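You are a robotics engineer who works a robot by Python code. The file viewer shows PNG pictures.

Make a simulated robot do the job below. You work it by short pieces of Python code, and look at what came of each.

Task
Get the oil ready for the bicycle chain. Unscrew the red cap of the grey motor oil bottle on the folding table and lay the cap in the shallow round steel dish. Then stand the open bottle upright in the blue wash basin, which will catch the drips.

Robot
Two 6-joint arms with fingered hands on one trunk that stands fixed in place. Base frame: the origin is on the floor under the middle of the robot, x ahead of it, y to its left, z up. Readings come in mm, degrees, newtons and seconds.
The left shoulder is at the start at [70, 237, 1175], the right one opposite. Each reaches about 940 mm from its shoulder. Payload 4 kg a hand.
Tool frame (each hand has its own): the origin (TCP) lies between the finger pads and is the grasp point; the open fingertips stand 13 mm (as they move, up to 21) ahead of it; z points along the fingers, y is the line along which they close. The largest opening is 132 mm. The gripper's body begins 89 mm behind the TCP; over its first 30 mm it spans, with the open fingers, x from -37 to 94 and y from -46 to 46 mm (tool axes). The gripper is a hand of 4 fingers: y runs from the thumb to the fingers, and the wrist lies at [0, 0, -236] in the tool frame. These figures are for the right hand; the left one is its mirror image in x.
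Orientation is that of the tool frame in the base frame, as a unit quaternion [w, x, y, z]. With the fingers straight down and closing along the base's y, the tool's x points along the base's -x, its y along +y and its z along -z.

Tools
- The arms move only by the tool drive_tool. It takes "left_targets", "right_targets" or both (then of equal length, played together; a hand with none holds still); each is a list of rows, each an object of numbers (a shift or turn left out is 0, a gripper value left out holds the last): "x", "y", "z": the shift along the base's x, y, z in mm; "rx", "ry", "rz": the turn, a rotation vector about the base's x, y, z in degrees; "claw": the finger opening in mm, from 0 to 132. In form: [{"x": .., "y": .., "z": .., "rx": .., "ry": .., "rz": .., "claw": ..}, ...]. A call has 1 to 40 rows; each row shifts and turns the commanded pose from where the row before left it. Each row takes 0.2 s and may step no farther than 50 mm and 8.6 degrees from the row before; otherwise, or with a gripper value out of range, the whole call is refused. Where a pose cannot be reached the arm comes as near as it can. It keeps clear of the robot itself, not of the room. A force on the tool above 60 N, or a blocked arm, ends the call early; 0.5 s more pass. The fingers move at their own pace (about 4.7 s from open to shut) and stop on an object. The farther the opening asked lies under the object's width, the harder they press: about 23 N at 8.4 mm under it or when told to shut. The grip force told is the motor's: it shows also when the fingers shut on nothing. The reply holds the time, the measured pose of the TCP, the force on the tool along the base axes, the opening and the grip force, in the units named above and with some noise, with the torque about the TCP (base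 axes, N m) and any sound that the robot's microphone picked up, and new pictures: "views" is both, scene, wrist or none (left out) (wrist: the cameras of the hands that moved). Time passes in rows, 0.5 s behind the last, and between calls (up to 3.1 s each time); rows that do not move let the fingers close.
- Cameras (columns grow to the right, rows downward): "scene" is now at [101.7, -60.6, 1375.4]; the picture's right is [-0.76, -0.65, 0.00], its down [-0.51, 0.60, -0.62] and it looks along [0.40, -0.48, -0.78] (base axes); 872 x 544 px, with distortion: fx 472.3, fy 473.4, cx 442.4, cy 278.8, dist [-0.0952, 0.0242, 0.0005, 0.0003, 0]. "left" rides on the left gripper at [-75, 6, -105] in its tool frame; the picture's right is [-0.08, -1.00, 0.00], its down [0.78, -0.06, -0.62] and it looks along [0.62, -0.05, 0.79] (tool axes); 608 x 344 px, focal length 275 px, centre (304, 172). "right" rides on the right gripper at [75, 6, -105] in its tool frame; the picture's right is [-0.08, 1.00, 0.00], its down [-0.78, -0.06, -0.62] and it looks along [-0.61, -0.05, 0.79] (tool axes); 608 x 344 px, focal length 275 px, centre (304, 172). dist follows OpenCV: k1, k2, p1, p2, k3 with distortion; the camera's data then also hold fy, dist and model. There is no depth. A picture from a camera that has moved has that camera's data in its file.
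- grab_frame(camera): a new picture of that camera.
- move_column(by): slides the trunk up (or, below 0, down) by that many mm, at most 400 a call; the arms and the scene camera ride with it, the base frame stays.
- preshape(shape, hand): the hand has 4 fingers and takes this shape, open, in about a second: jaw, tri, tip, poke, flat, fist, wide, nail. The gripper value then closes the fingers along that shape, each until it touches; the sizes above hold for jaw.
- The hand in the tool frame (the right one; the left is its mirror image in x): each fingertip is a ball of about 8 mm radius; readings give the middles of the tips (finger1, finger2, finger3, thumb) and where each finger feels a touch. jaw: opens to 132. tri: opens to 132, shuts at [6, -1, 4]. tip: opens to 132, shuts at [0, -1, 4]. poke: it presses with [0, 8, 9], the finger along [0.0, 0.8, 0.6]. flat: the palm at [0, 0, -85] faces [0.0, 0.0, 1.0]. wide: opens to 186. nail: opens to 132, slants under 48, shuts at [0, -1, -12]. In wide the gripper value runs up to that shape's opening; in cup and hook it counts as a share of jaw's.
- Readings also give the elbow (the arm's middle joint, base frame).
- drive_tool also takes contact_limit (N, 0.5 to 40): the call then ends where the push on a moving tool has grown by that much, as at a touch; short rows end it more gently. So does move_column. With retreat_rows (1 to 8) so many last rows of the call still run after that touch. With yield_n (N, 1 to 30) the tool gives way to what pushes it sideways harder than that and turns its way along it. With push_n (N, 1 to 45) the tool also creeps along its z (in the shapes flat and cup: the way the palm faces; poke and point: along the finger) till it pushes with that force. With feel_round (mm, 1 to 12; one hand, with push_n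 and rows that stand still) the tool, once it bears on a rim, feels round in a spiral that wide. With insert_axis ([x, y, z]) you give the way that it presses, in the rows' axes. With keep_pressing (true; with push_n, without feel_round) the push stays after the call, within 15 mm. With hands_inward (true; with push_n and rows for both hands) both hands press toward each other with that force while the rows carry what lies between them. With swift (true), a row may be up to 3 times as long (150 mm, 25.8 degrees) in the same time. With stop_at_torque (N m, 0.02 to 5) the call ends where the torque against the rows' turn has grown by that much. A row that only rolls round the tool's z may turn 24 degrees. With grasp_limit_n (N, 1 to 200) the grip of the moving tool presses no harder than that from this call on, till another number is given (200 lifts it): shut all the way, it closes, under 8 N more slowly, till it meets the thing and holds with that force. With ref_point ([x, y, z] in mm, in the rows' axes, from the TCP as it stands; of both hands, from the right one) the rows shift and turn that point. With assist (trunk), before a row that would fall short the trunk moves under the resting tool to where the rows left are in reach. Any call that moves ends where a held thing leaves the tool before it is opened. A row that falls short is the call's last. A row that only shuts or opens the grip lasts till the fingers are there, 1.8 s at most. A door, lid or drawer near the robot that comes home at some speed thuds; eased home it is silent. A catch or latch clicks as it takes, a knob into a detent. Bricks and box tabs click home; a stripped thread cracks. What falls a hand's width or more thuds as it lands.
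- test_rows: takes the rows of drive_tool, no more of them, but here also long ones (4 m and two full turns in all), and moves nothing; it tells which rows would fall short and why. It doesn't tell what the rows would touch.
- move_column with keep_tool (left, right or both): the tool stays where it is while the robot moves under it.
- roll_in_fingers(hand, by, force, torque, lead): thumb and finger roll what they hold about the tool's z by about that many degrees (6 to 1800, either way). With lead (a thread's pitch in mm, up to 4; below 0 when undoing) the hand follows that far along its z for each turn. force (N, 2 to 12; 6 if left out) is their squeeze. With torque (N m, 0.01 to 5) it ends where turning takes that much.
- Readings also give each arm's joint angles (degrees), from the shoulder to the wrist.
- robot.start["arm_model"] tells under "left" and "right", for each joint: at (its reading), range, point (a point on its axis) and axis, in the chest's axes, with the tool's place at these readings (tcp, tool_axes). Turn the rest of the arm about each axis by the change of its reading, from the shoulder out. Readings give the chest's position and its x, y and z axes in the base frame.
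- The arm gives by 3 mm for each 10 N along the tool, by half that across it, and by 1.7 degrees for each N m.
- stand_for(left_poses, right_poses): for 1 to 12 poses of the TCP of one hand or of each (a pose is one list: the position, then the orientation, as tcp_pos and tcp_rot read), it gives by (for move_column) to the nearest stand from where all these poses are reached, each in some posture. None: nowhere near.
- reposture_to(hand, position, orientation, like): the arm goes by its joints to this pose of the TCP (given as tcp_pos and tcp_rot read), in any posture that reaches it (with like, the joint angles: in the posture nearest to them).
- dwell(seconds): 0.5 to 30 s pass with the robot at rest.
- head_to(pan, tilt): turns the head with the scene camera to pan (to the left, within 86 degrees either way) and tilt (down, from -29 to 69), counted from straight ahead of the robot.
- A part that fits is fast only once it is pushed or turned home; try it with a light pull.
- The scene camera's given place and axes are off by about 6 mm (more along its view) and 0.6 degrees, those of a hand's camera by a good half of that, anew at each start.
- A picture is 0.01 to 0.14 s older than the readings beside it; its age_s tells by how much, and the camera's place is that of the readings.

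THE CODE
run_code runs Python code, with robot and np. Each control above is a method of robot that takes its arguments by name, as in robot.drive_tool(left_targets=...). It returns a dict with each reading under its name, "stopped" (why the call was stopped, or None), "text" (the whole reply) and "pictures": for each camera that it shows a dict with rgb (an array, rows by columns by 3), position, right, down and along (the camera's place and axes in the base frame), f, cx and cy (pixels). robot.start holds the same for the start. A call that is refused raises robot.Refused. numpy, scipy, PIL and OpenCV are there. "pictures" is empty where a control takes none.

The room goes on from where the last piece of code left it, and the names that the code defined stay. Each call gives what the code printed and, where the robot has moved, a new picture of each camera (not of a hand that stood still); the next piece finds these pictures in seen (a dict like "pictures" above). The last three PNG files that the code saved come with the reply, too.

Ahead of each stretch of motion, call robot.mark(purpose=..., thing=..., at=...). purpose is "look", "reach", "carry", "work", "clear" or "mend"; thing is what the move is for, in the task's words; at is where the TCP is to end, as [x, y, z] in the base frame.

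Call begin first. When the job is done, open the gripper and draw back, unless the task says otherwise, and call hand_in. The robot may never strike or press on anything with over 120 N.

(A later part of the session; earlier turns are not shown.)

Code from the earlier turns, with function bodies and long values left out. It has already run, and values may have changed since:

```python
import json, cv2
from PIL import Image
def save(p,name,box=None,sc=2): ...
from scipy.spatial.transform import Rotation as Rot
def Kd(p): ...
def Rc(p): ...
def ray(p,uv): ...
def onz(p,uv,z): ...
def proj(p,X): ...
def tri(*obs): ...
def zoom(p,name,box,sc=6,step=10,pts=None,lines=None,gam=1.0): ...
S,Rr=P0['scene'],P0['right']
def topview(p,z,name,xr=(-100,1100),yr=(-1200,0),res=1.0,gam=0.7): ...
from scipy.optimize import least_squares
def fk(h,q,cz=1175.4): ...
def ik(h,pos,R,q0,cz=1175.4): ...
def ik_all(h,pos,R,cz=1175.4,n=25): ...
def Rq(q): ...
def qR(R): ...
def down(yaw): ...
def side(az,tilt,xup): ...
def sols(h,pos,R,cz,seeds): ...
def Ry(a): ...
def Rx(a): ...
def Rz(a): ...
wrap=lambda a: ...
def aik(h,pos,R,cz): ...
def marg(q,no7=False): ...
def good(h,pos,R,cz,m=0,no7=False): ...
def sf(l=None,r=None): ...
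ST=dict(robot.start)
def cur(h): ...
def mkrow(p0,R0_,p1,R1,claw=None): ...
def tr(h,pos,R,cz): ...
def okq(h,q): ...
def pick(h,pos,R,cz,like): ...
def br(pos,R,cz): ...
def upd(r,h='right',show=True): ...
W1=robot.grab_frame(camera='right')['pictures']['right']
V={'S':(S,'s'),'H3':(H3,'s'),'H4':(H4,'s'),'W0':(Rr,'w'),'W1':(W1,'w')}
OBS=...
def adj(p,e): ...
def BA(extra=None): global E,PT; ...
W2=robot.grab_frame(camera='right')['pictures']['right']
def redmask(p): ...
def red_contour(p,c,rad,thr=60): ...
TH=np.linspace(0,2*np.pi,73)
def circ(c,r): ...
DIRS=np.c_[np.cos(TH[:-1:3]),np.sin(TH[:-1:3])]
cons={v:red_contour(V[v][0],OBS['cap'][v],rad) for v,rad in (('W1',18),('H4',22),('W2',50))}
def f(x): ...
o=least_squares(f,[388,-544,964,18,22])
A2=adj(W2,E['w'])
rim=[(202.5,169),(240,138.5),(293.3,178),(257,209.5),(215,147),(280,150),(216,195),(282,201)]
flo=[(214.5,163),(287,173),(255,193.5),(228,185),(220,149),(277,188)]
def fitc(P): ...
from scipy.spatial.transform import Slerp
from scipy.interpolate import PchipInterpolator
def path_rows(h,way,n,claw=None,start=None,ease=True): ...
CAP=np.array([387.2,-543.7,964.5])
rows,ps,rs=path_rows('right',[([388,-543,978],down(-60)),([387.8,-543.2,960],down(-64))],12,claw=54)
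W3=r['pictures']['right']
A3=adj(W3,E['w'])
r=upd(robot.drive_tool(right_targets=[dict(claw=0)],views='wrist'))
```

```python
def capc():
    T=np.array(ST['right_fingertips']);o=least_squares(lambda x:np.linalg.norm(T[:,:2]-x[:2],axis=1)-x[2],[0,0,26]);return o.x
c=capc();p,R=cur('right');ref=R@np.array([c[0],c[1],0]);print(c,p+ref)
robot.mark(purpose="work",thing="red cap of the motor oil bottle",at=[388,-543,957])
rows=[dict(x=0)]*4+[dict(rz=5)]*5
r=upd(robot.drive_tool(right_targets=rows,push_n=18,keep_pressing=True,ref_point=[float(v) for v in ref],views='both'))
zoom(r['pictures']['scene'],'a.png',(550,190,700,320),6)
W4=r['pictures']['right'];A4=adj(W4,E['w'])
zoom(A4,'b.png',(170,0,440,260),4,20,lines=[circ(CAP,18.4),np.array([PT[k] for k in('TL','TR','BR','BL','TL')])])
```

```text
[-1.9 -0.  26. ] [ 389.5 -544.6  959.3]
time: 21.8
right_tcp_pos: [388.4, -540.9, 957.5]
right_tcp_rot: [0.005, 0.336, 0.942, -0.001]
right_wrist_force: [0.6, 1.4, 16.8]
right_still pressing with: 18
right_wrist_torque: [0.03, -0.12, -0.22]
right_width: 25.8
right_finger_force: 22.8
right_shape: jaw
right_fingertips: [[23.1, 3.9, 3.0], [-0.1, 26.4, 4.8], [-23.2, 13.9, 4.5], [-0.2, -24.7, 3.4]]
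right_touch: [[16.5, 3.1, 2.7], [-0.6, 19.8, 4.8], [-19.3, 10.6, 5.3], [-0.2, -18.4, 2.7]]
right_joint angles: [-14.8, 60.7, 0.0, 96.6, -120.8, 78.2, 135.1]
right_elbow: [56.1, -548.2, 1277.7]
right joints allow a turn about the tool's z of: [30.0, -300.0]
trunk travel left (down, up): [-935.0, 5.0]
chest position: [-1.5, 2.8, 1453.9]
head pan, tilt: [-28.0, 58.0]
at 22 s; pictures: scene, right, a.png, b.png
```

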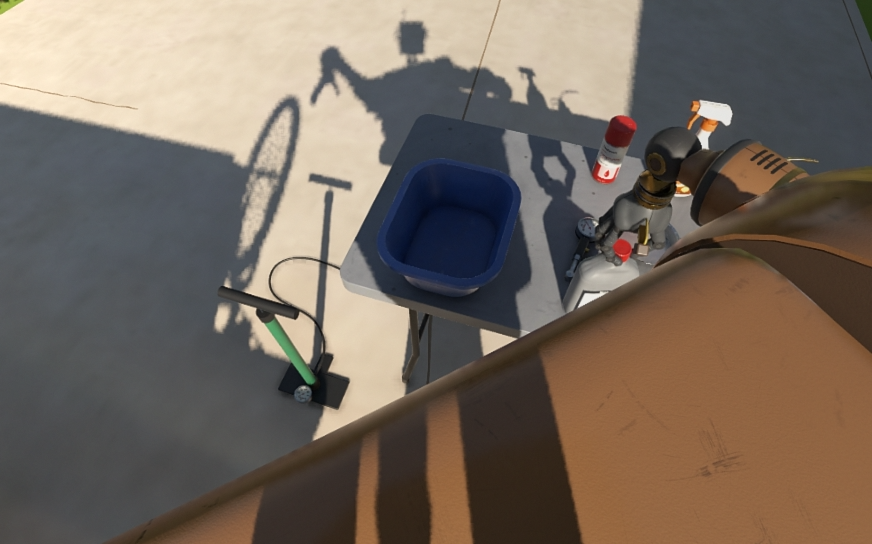

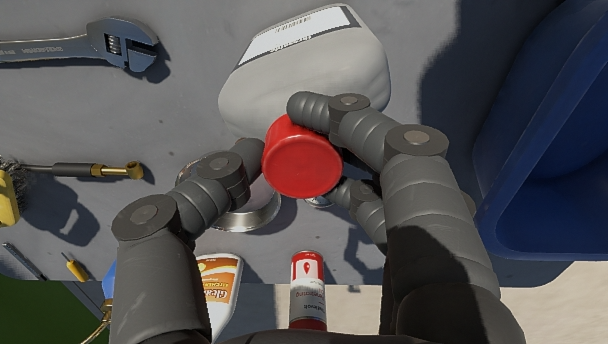

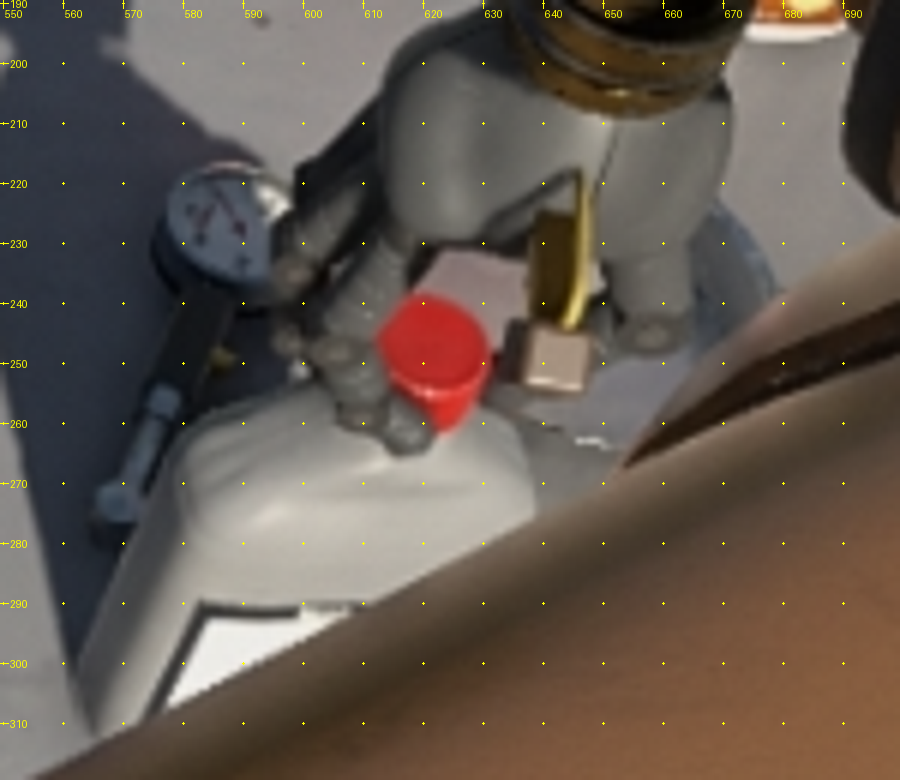

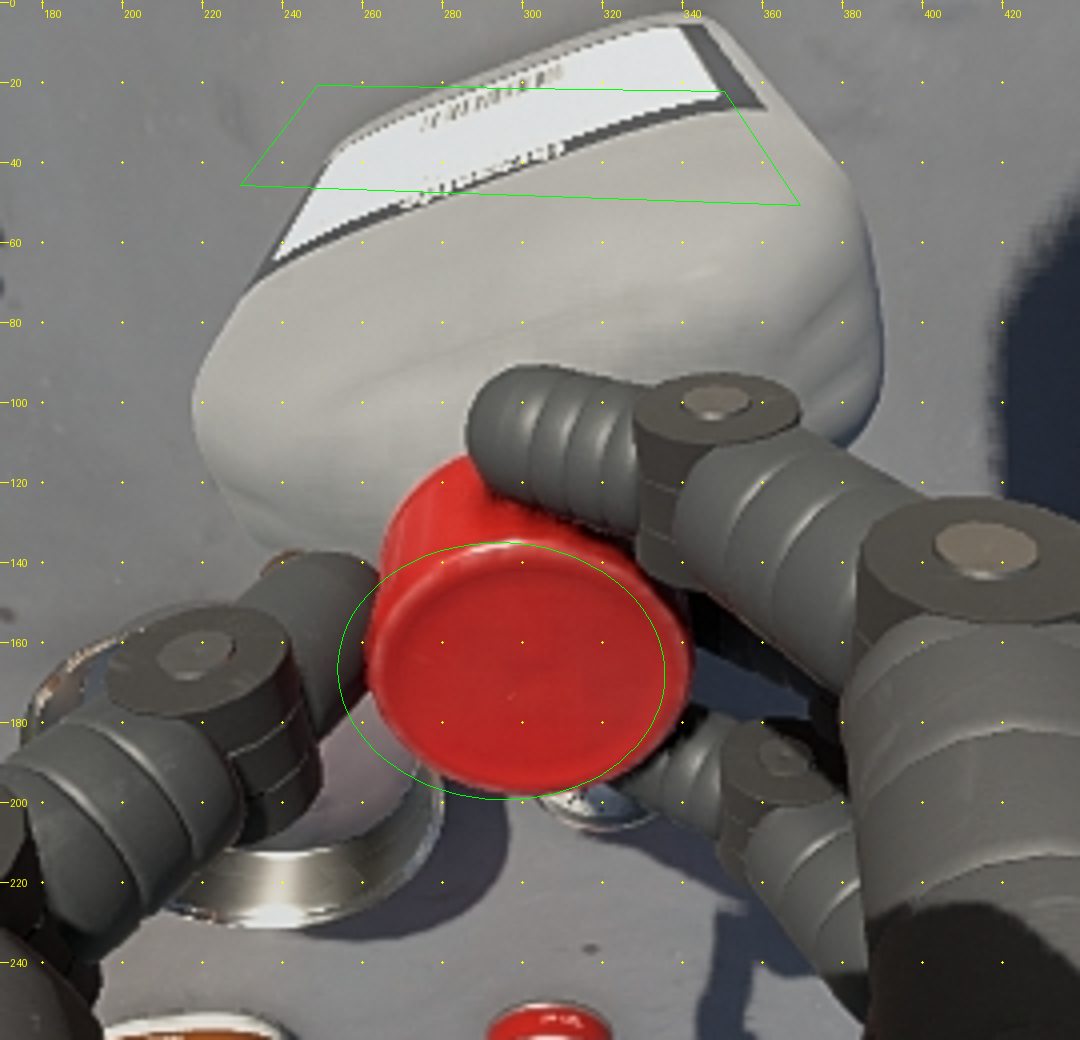

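```python
c=capc();p,R=cur('right');ref=R@np.array([c[0],c[1],0]);print(c,p+ref)
rows=[dict(x=0)]*5+[dict(rz=6)]*3
r=upd(robot.drive_tool(right_targets=rows,push_n=38,keep_pressing=True,ref_point=[float(v) for v in ref],views='both'))
W5=r['pictures']['right'];A5=adj(W5,E['w'])
zoom(A5,'b.png',(170,0,440,260),4,20,lines=[circ(CAP,18.4),np.array([PT[k] for k in('TL','TR','BR','BL','TL')])])
```

```text
[-1.8  0.8 25.4] [ 390.3 -541.4  957.5]
time: 23.9
right_tcp_pos: [389.0, -541.4, 954.8]
right_tcp_rot: [0.007, 0.184, 0.983, -0.008]
right_wrist_force: [-2.1, -1.7, 37.1]
right_still pressing with: 38
right_wrist_torque: [-0.08, -0.15, -0.28]
right_width: 26.7
right_finger_force: 22.8
right_shape: jaw
right_fingertips: [[22.6, 3.2, 2.6], [-0.4, 25.7, 4.9], [-23.1, 13.3, 4.7], [0.1, -25.1, 2.7]]
right_touch: [[17.5, 2.4, 2.8], [-0.2, 20.1, 4.2], [-19.3, 9.6, 3.4], [-1.1, -19.6, 1.9]]
right_joint angles: [-14.2, 59.6, 0.0, 96.1, -122.4, 78.4, 116.7]
right_elbow: [56.6, -545.3, 1270.5]
right joints allow a turn about the tool's z of: [50.0, -280.0]
trunk travel left (down, up): [-935.0, 5.0]
chest position: [-1.9, 3.9, 1453.8]
head pan, tilt: [-28.0, 58.0]
at 24 s; pictures: scene, right, b.png
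```

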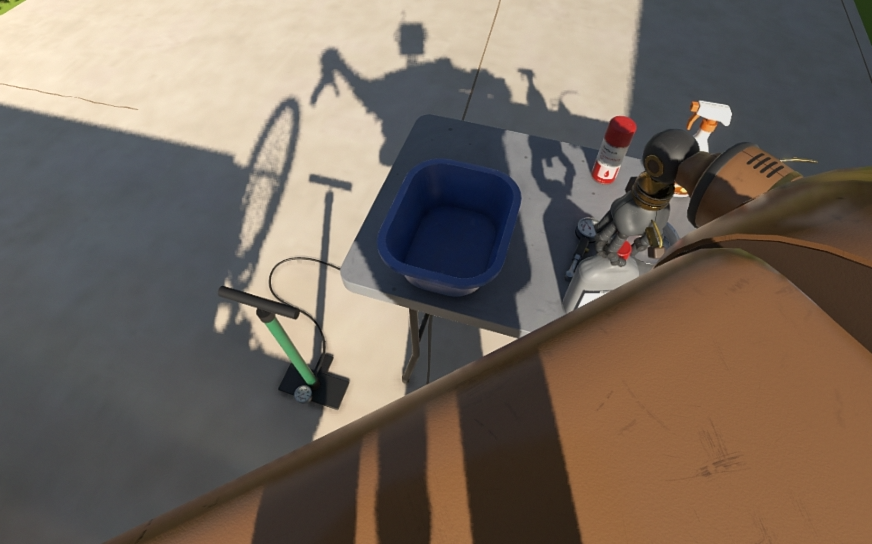

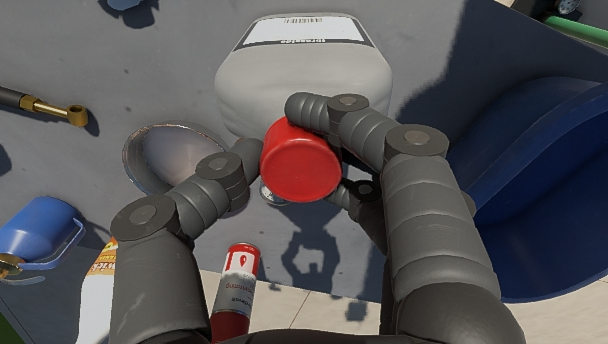

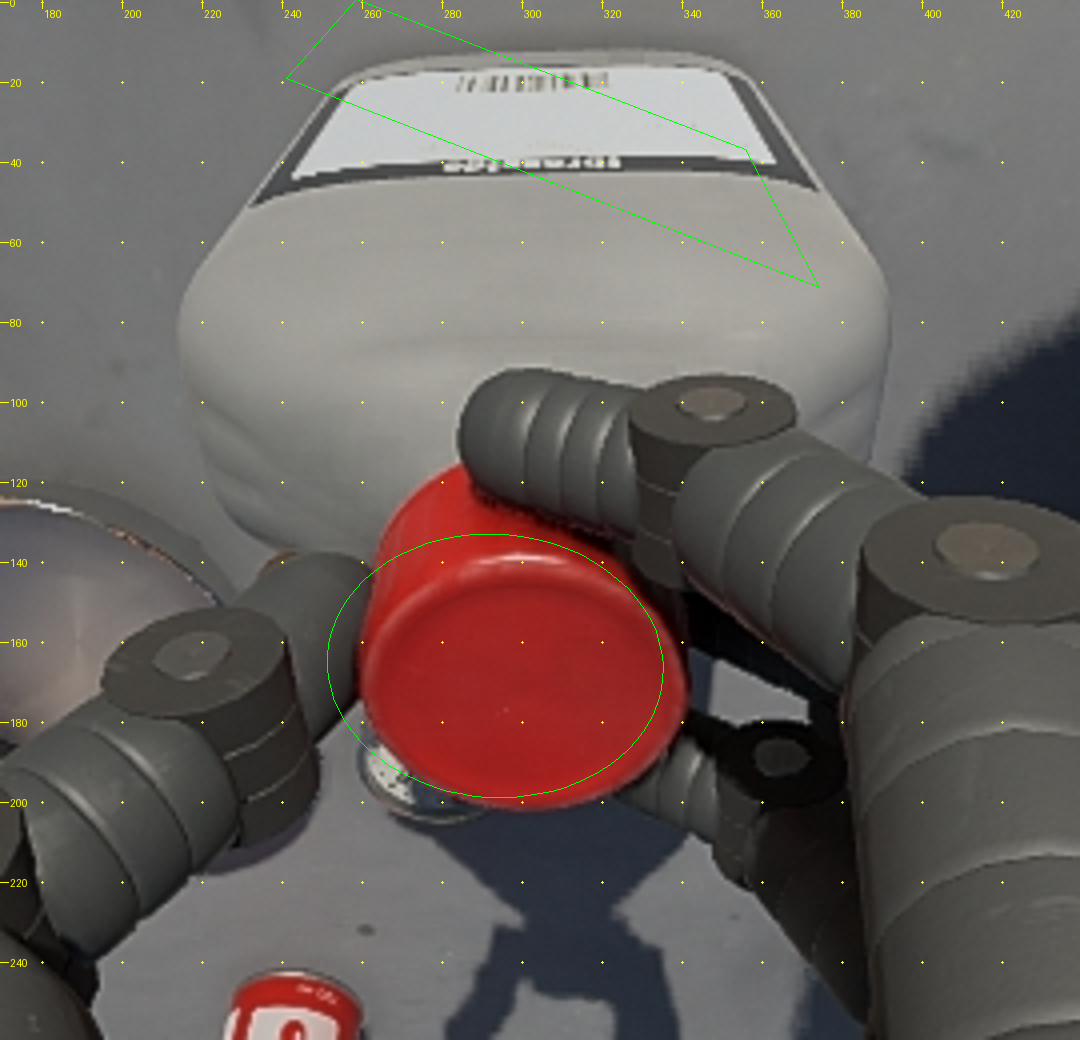

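```python
def enh(p,box=(250,125,355,210),sc=6):
    a=p['rgb'][box[1]:box[3],box[0]:box[2]].astype(np.float32).sum(2)
    a=a-cv2.GaussianBlur(a,(0,0),4)
    return cv2.resize(np.clip(128+a*6,0,255).astype(np.uint8),None,fx=sc,fy=sc,interpolation=cv2.INTER_CUBIC)
c=capc();p,R=cur('right');ref=R@np.array([c[0],c[1],0]);print(c,p+ref)
rows=[dict(rz=8.5)]*7
r=upd(robot.drive_tool(right_targets=rows,push_n=35,keep_pressing=True,ref_point=[float(v) for v in ref],views='both'))
W6=r['pictures']['right']
Image.fromarray(np.hstack([enh(W4),enh(W5),enh(W6)])).save('a.png')
zoom(r['pictures']['scene'],'b.png',(550,190,700,320),6)
```

```text
[-2.   0.2 25.1] [ 391.  -542.   954.8]
time: 25.7
right_tcp_pos: [390.5, -542.9, 956.6]
right_tcp_rot: [0.006, -0.331, 0.944, -0.005]
right_wrist_force: [-1.0, -1.0, 36.1]
right_still pressing with: 35
right_wrist_torque: [0.15, -0.09, -0.08]
right_width: 26.6
right_finger_force: 22.6
right_shape: jaw
right_fingertips: [[22.6, 3.2, 2.6], [-0.4, 25.7, 4.9], [-23.1, 13.3, 4.7], [0.1, -25.1, 2.7]]
right_touch: [[17.9, 1.6, 2.4], [0.2, 20.2, 4.2], [-18.7, 10.2, 3.6], [0.3, -18.8, 1.9]]
right_joint angles: [-14.3, 60.2, 0.0, 95.5, -121.0, 77.8, 56.4]
right_elbow: [54.6, -546.3, 1274.8]
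right joints allow a turn about the tool's z of: [110.0, -220.0]
trunk travel left (down, up): [-935.0, 5.0]
chest position: [-1.4, 3.4, 1453.8]
head pan, tilt: [-28.0, 58.0]
at 26 s; pictures: scene, right, a.png, b.png
```

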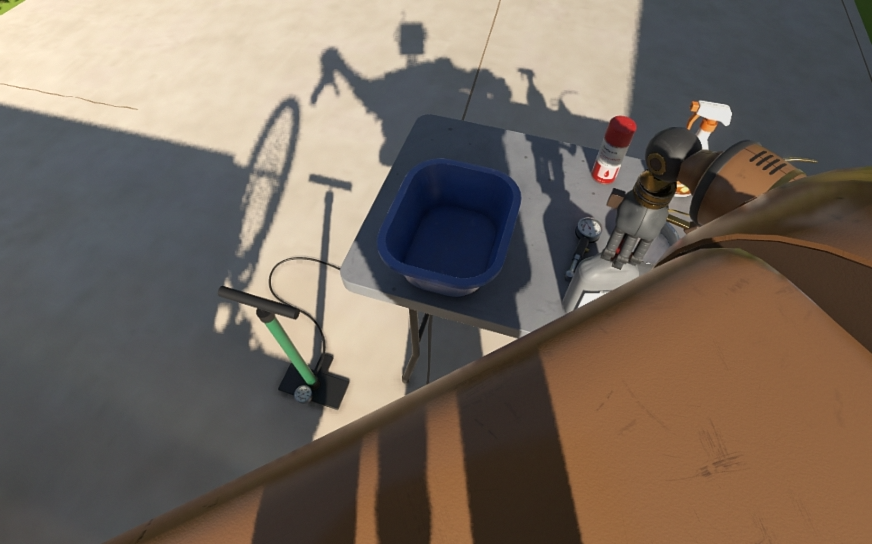

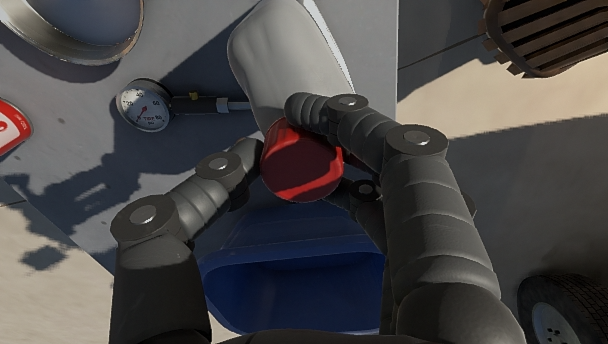

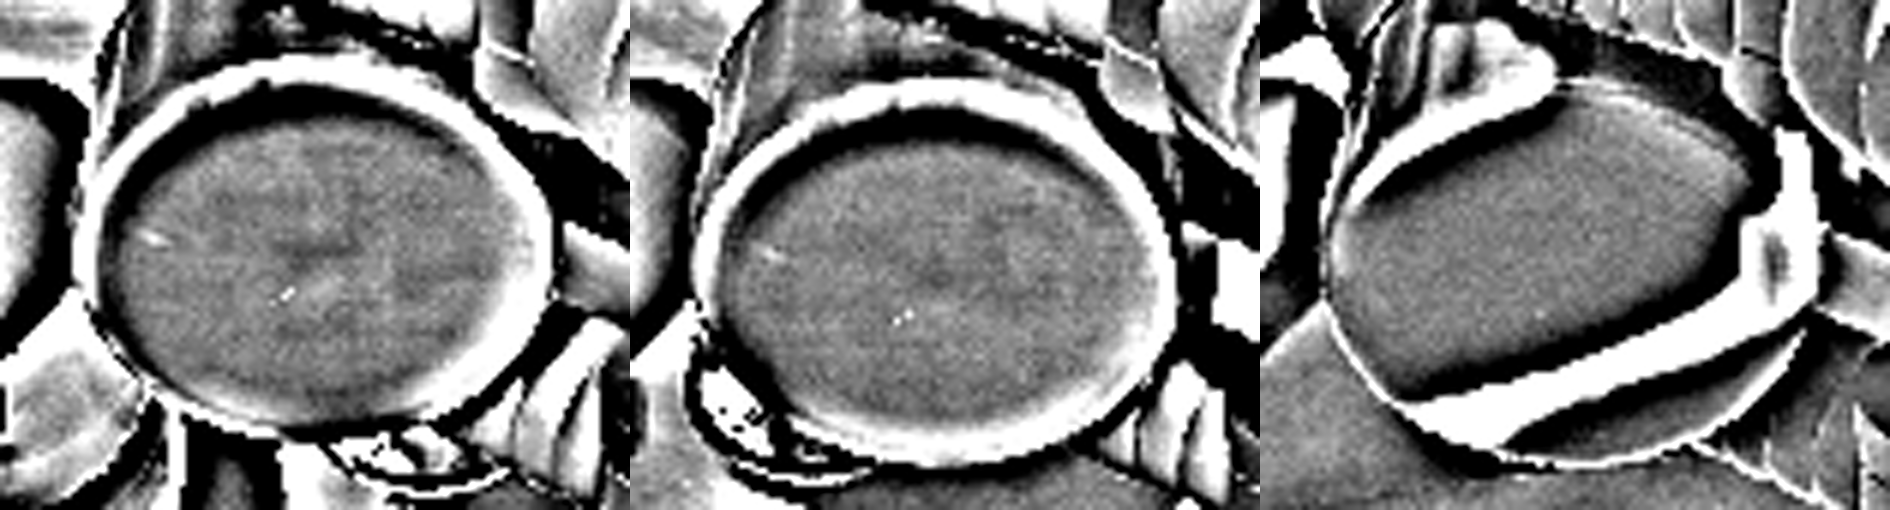

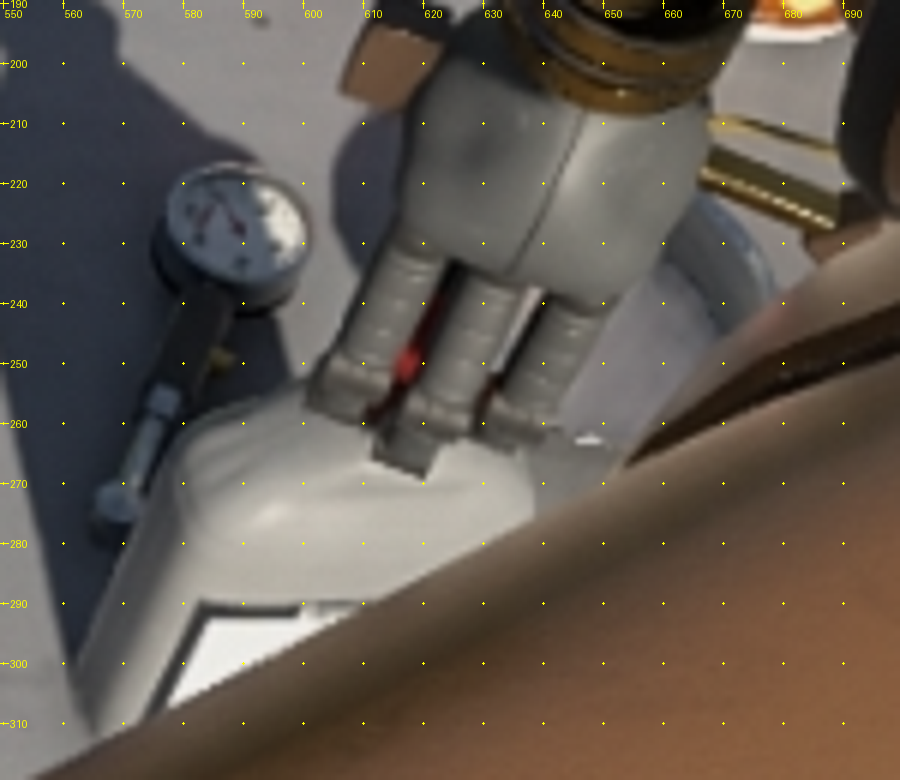

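```python
c=capc();p,R=cur('right');ref=R@np.array([c[0],c[1],0]);print(c,p+ref)
try:
    r=robot.drive_tool(right_targets=[dict(rz=218/14)]*14,push_n=10,ref_point=[float(v) for v in ref],views='both')
except robot.Refused as e:
    print('refused',e)
    r=robot.drive_tool(right_targets=[dict(rz=218/26)]*26,push_n=10,ref_point=[float(v) for v in ref],views='both')
upd(r)
W7=r['pictures']['right']
zoom(r['pictures']['scene'],'b.png',(550,190,700,320),6)
zoom(W7,'a.png',(170,0,440,260),4,20,gam=0.7)
```

```text
[-2.   0.2 25.1] [ 392.  -541.5  956.6]
time: 29.1
right_tcp_pos: [389.4, -542.7, 960.6]
right_tcp_rot: [0.001, 0.784, 0.62, -0.002]
right_wrist_force: [-0.9, -0.8, 10.4]
right_wrist_torque: [-0.16, -0.04, -0.02]
right_width: 25.8
right_finger_force: 22.6
right_shape: jaw
right_fingertips: [[23.0, 3.1, 2.9], [0.0, 26.7, 4.8], [-23.1, 14.0, 4.2], [0.1, -25.1, 2.7]]
right_touch: [[17.8, 2.0, 2.8], [0.4, 20.2, 4.7], [-18.9, 11.5, 4.2], [-0.6, -18.4, 2.4]]
right_joint angles: [-14.0, 60.5, 0.0, 96.6, -121.0, 79.4, -160.8]
right_elbow: [57.8, -549.9, 1273.1]
right joints allow a turn about the tool's z of: [330.0, -10.0]
trunk travel left (down, up): [-935.0, 5.0]
chest position: [-1.0, 1.0, 1453.5]
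head pan, tilt: [-28.0, 58.0]
at 29 s; pictures: scene, right, b.png, a.png
```

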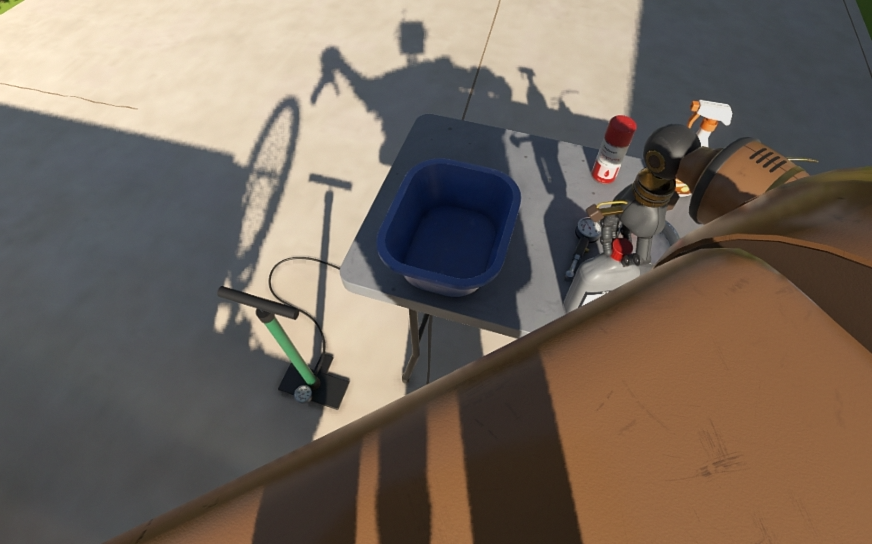

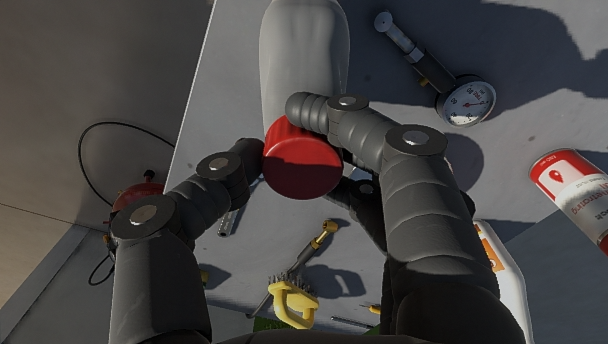

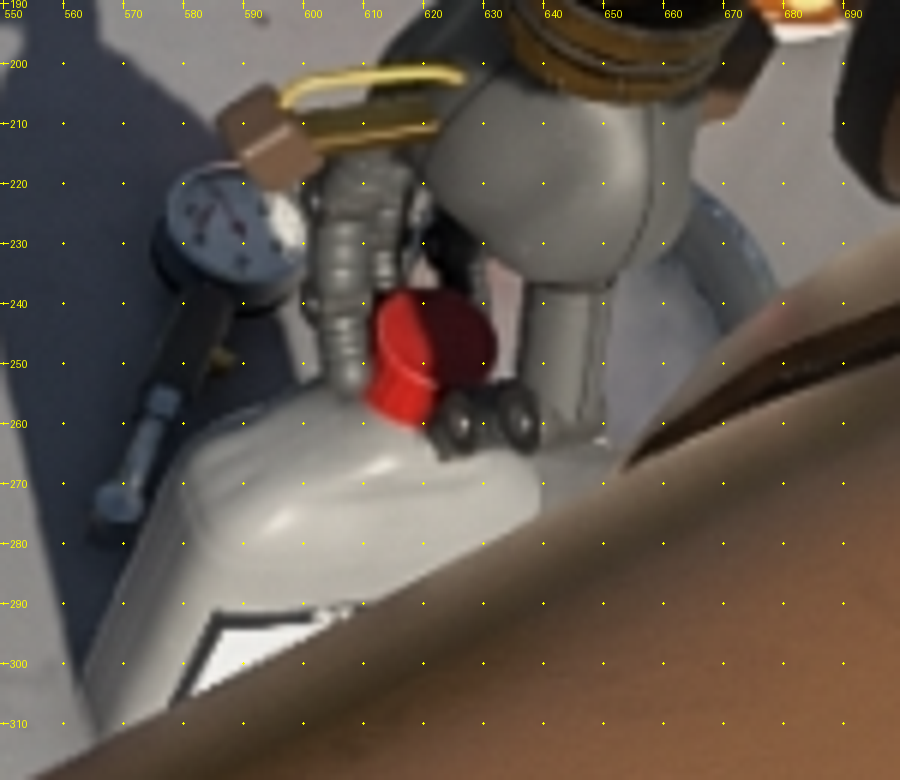

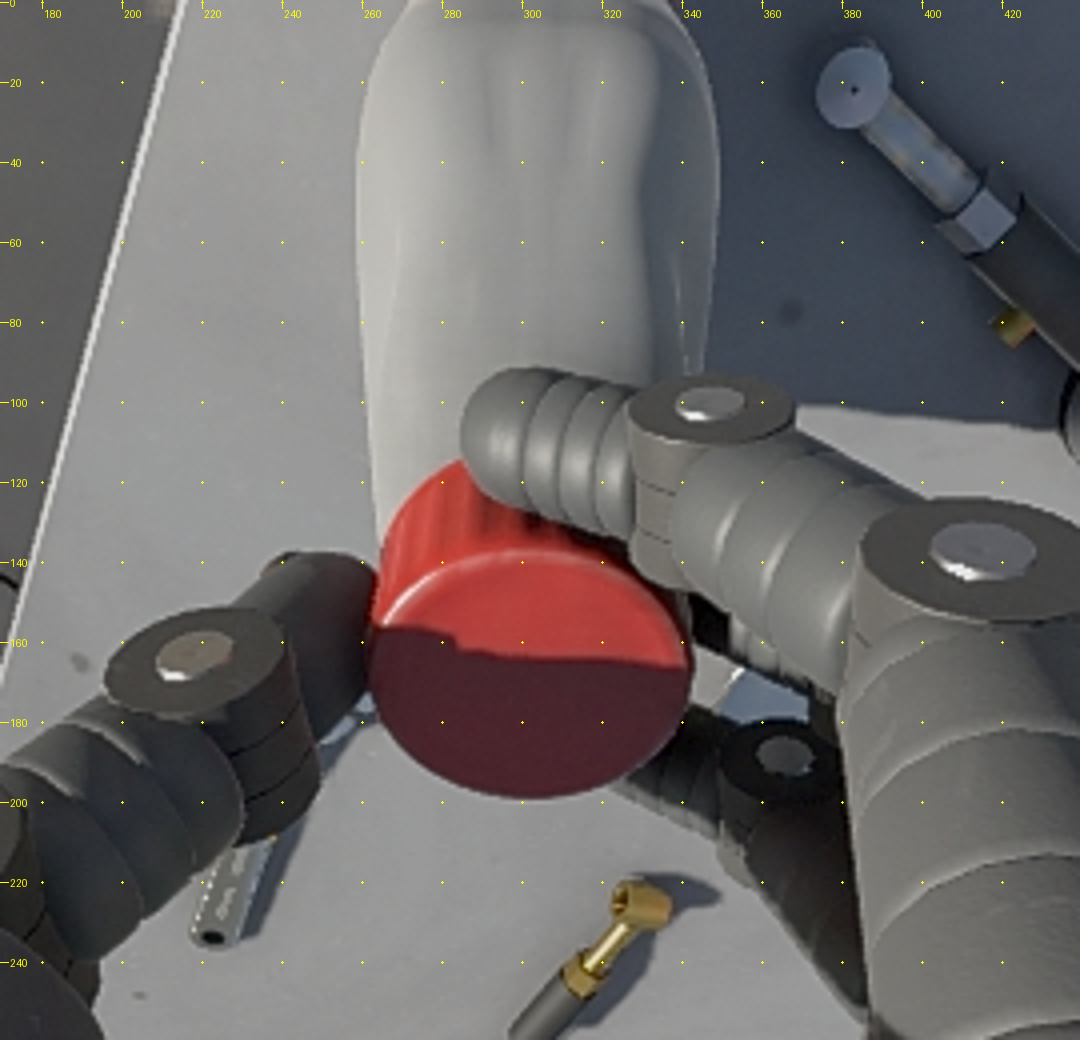

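```python
r=upd(robot.drive_tool(right_targets=[dict(z=2),dict(z=1.5),dict(z=1),dict(z=0),dict(z=0)],views='wrist'))
W8=r['pictures']['right']
```

```text
time: 30.2
right_tcp_pos: [389.2, -541.7, 961.2]
right_tcp_rot: [0.0, 0.785, 0.62, -0.001]
right_wrist_force: [0.6, 0.2, 3.8]
right_mean force: [-0.28, 0.38, 3.46]
right_wrist_torque: [-0.07, -0.01, -0.04]
right_width: 25.4
right_finger_force: 22.3
right_shape: jaw
right_fingertips: [[23.0, 3.1, 2.9], [-0.1, 25.8, 6.2], [-23.0, 14.2, 4.6], [0.3, -23.3, 3.1]]
right_touch: [[18.4, 1.5, 2.7], [-0.5, 20.8, 5.6], [-20.0, 11.0, 4.3], [0.1, -18.0, 3.3]]
right_joint angles: [-14.5, 61.1, 0.0, 96.9, -120.2, 79.0, -160.5]
right_elbow: [58.3, -551.2, 1278.0]
right joints allow a turn about the tool's z of: [330.0, -10.0]
trunk travel left (down, up): [-937.0, 3.0]
chest position: [-0.8, 0.2, 1453.8]
head pan, tilt: [-28.0, 58.0]
at 30 s; pictures: scene
```

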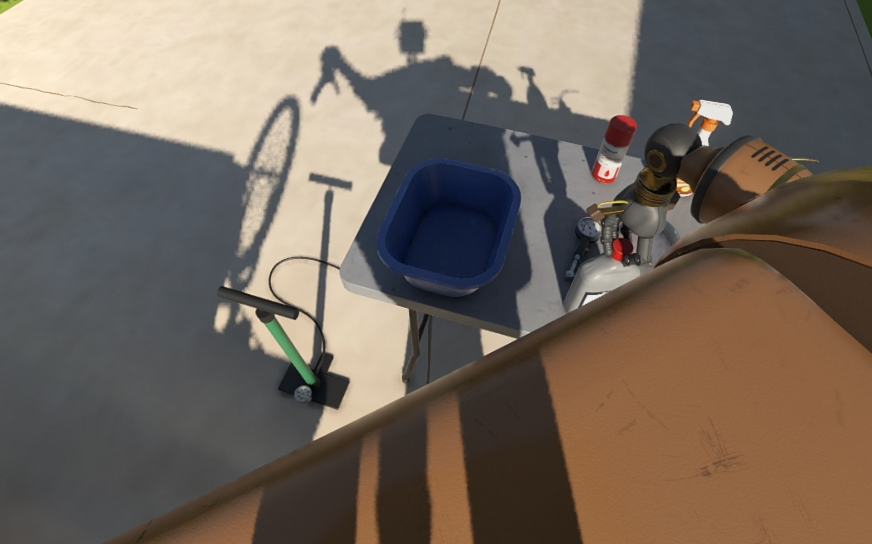

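```python
r=upd(robot.drive_tool(right_targets=[dict(z=2),dict(z=1.5),dict(z=1),dict(z=0),dict(z=0)],views='wrist'))
W8=r['pictures']['right']
```

```text
time: 31.3
right_tcp_pos: [389.6, -542.6, 964.2]
right_tcp_rot: [-0.003, 0.785, 0.62, -0.002]
right_wrist_force: [0.0, 0.0, -0.9]
right_mean force: [-0.17, -0.17, -0.34]
right_wrist_torque: [0.0, -0.02, 0.01]
right_width: 24.1
right_finger_force: 16.0
right_shape: jaw
right_fingertips: [[23.0, 3.1, 2.9], [-0.1, 25.8, 6.2], [-23.4, 15.4, 5.0], [-0.3, -25.1, 3.0]]
right_touch: [[17.0, 2.3, 3.7], [0.4, 20.2, 6.0], [-19.8, 11.4, 5.1], [0.1, -18.0, 3.5]]
right_joint angles: [-14.7, 61.8, 0.0, 97.1, -119.4, 78.9, -160.3]
right_elbow: [58.9, -553.2, 1279.8]
right joints allow a turn about the tool's z of: [330.0, -10.0]
trunk travel left (down, up): [-937.0, 3.0]
chest position: [-0.4, -0.1, 1453.8]
head pan, tilt: [-28.0, 58.0]
at 31 s; pictures: scene
```

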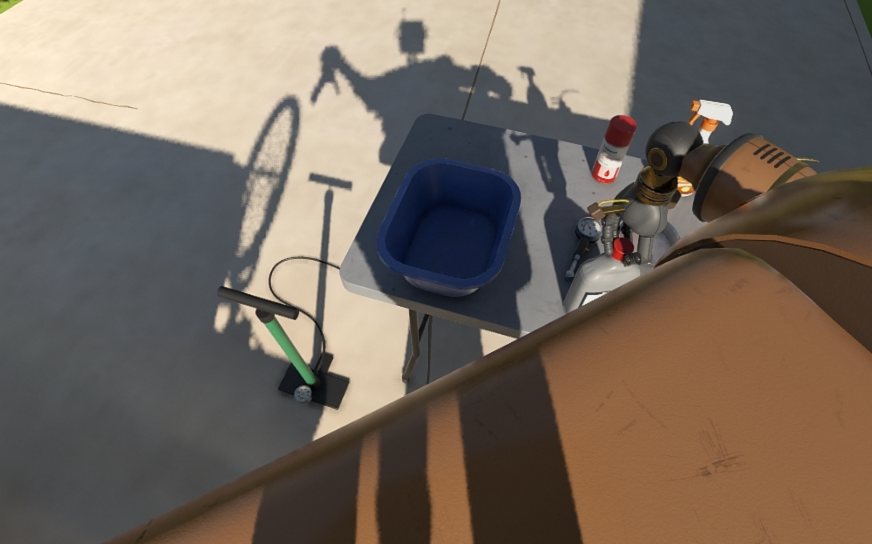

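```python
robot.mark(purpose="carry",thing="red cap to the steel dish",at=[455,-750,760])
r=upd(robot.drive_tool(right_targets=[dict(z=2),dict(z=3)]+[dict(z=4.5)]*6,contact_limit=2.5,views='both'))
W8=r['pictures']['right']
zoom(r['pictures']['scene'],'b.png',(550,190,700,320),6)
zoom(W8,'a.png',(170,0,440,260),4,20,gam=0.7)
```

```text
time: 33.3
right_tcp_pos: [388.5, -541.5, 995.0]
right_tcp_rot: [-0.003, 0.785, 0.62, -0.002]
right_wrist_force: [-0.2, -0.5, -0.8]
right_wrist_torque: [0.0, -0.04, -0.02]
right_width: 24.1
right_finger_force: 15.7
right_shape: jaw
right_fingertips: [[23.0, 3.1, 2.9], [-0.1, 25.8, 6.2], [-23.4, 15.4, 5.0], [-0.3, -25.1, 3.0]]
right_touch: [[17.3, 1.3, 4.7], [-0.4, 20.3, 6.2], [-18.7, 11.6, 5.2], [-0.5, -18.0, 3.1]]
right_joint angles: [-18.3, 70.1, 0.0, 100.8, -112.7, 75.9, -156.2]
right_elbow: [62.0, -574.9, 1327.6]
right joints allow a turn about the tool's z of: [320.0, -10.0]
trunk travel left (down, up): [-937.0, 3.0]
chest position: [-0.4, -0.2, 1453.8]
head pan, tilt: [-28.0, 58.0]
at 33 s; pictures: scene, right, b.png, a.png
```

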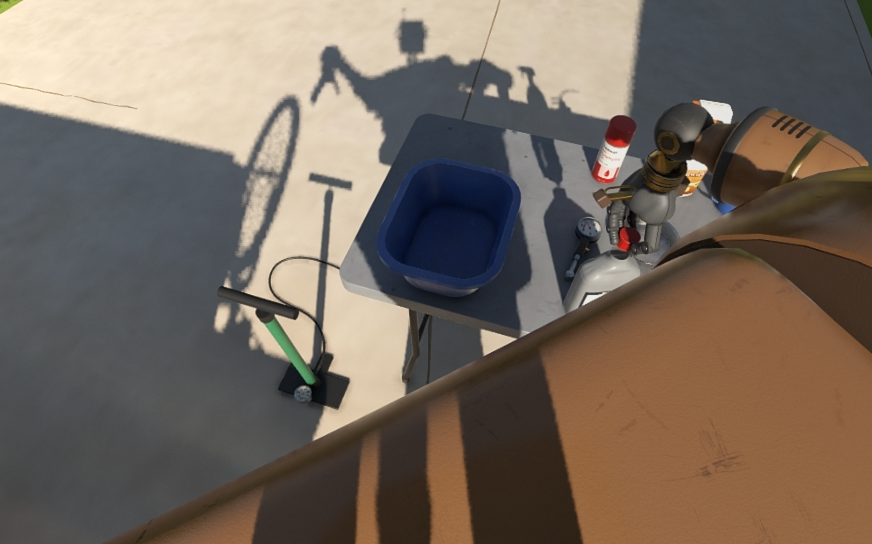

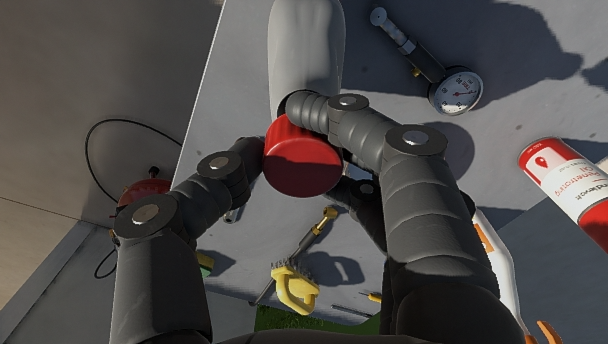

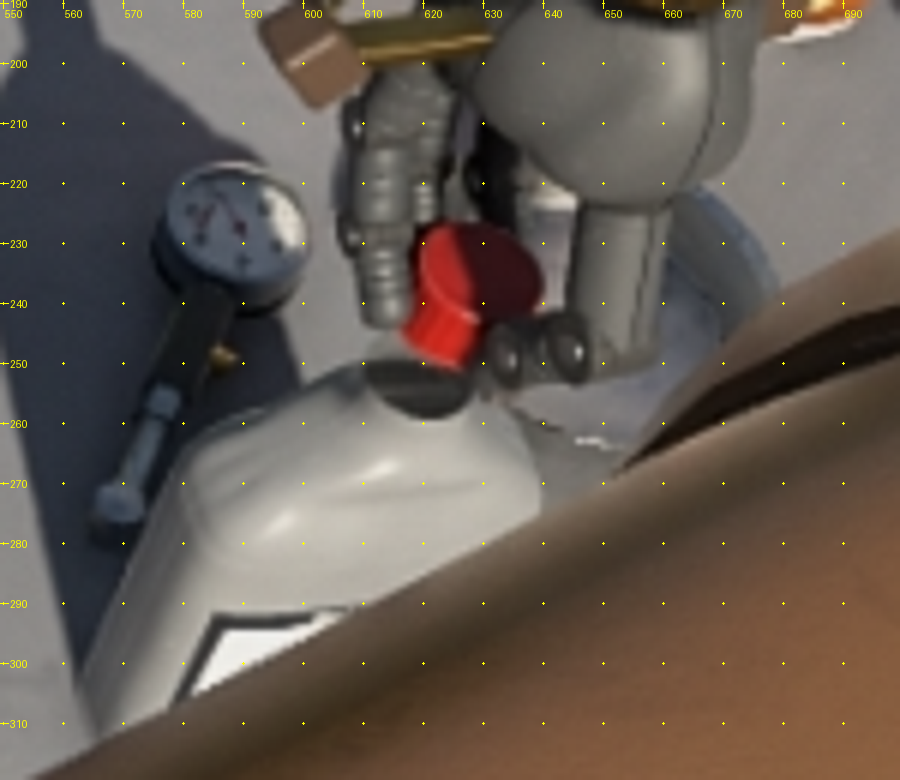

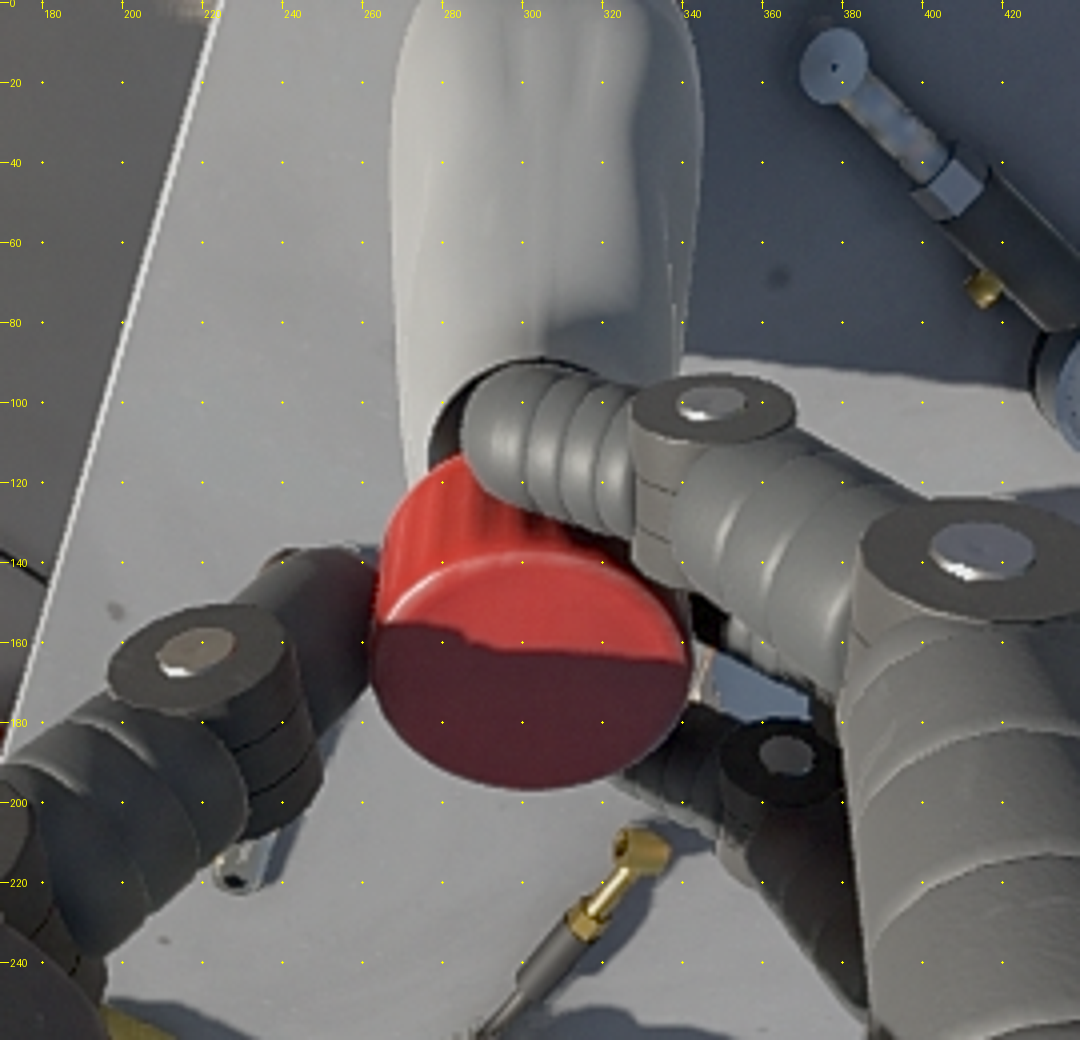

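```python
H5=r['pictures']['scene']
AS=adj(H5,E['s']);A8=adj(W8,E['w']);A7=adj(W7,E['w']);A0=adj(Rr,E['w']);A1=adj(W1,E['w'])
def sect(c,az,a,b,z,n=4.5):
    cs,sn=np.cos(TH),np.sin(TH)
    P=np.c_[a*np.sign(cs)*abs(cs)**(2/n),b*np.sign(sn)*abs(sn)**(2/n),0*TH]
    return P@Rz(az).T+[c[0],c[1],z]
def bott(c,az,a=57,b=28): return [sect(c,az,a,b,z) for z in (745,860,895)]+[circ([c[0],c[1],942],17)]
zoom(A2,'a.png',(200,0,370,140),6,20,lines=bott(CAP,44.8))
BC=np.array([390,-542.5]);BAZ=72
zoom(A8,'b.png',(230,0,400,140),6,20,lines=bott(BC,BAZ))
zoom(AS,'c.png',(540,220,670,330),7,20,lines=bott(BC,BAZ))
print('nozzle',tri((A0,(21,287)),(A1,(103,189))),'trigger',tri((A0,(37,258)),(A1,(109,177))))
def segd(a,b,p):
    t=np.clip((p-a)@(b-a)/((b-a)@(b-a)),0,1);return np.linalg.norm(a+t*(b-a)-p)
for pos in ([455,-750,760],[450,-755,760]):
  for cz in (1275,1260,1240):
    q=br(pos,down(-200),cz)
    if q is None: print(pos,cz,None);continue
    p,R,pts=fk('right',q,cz);print(pos,cz,q,pts[3],round(segd(pts[4],pts[5],np.array([390,-542,945]))),round(segd(pts[4],pts[5],np.array([372,-596,915]))))
```

```text
nozzle (array([ 596.6, -909.7,  997.8]), [1.1, 1.1]) trigger (array([ 612.5, -947.2,  922.5]), [0.9, 0.9])
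[455, -750, 760] 1275 [  39.1   48.2    0.    20.7 -143.2   74.9 -116.2] [ 244.7 -503.7 1109.5] 140 131
[455, -750, 760] 1260 [  34.7   49.6    0.    28.4 -140.3   78.6 -113.1] [ 227.7 -509.7 1087.3] 139 125
[455, -750, 760] 1240 [  31.5   51.4    0.    34.9 -137.7   82.1 -110.4] [ 213.2 -516.8 1066.1] 139 121
[450, -755, 760] 1275 [  40.    48.5    0.    18.9 -143.4   74.2 -117.5] [ 246.1 -505.2 1113.5] 144 134
[450, -755, 760] 1260 [  34.9   50.     0.    27.4 -140.1   78.2 -114.1] [ 227.2 -511.4 1089.5] 143 128
[450, -755, 760] 1240 [  31.5   51.9    0.    34.1 -137.3   81.8 -111.2] [ 211.9 -518.6 1067.9] 143 124
at 33 s; pictures: a.png, b.png, c.png
```

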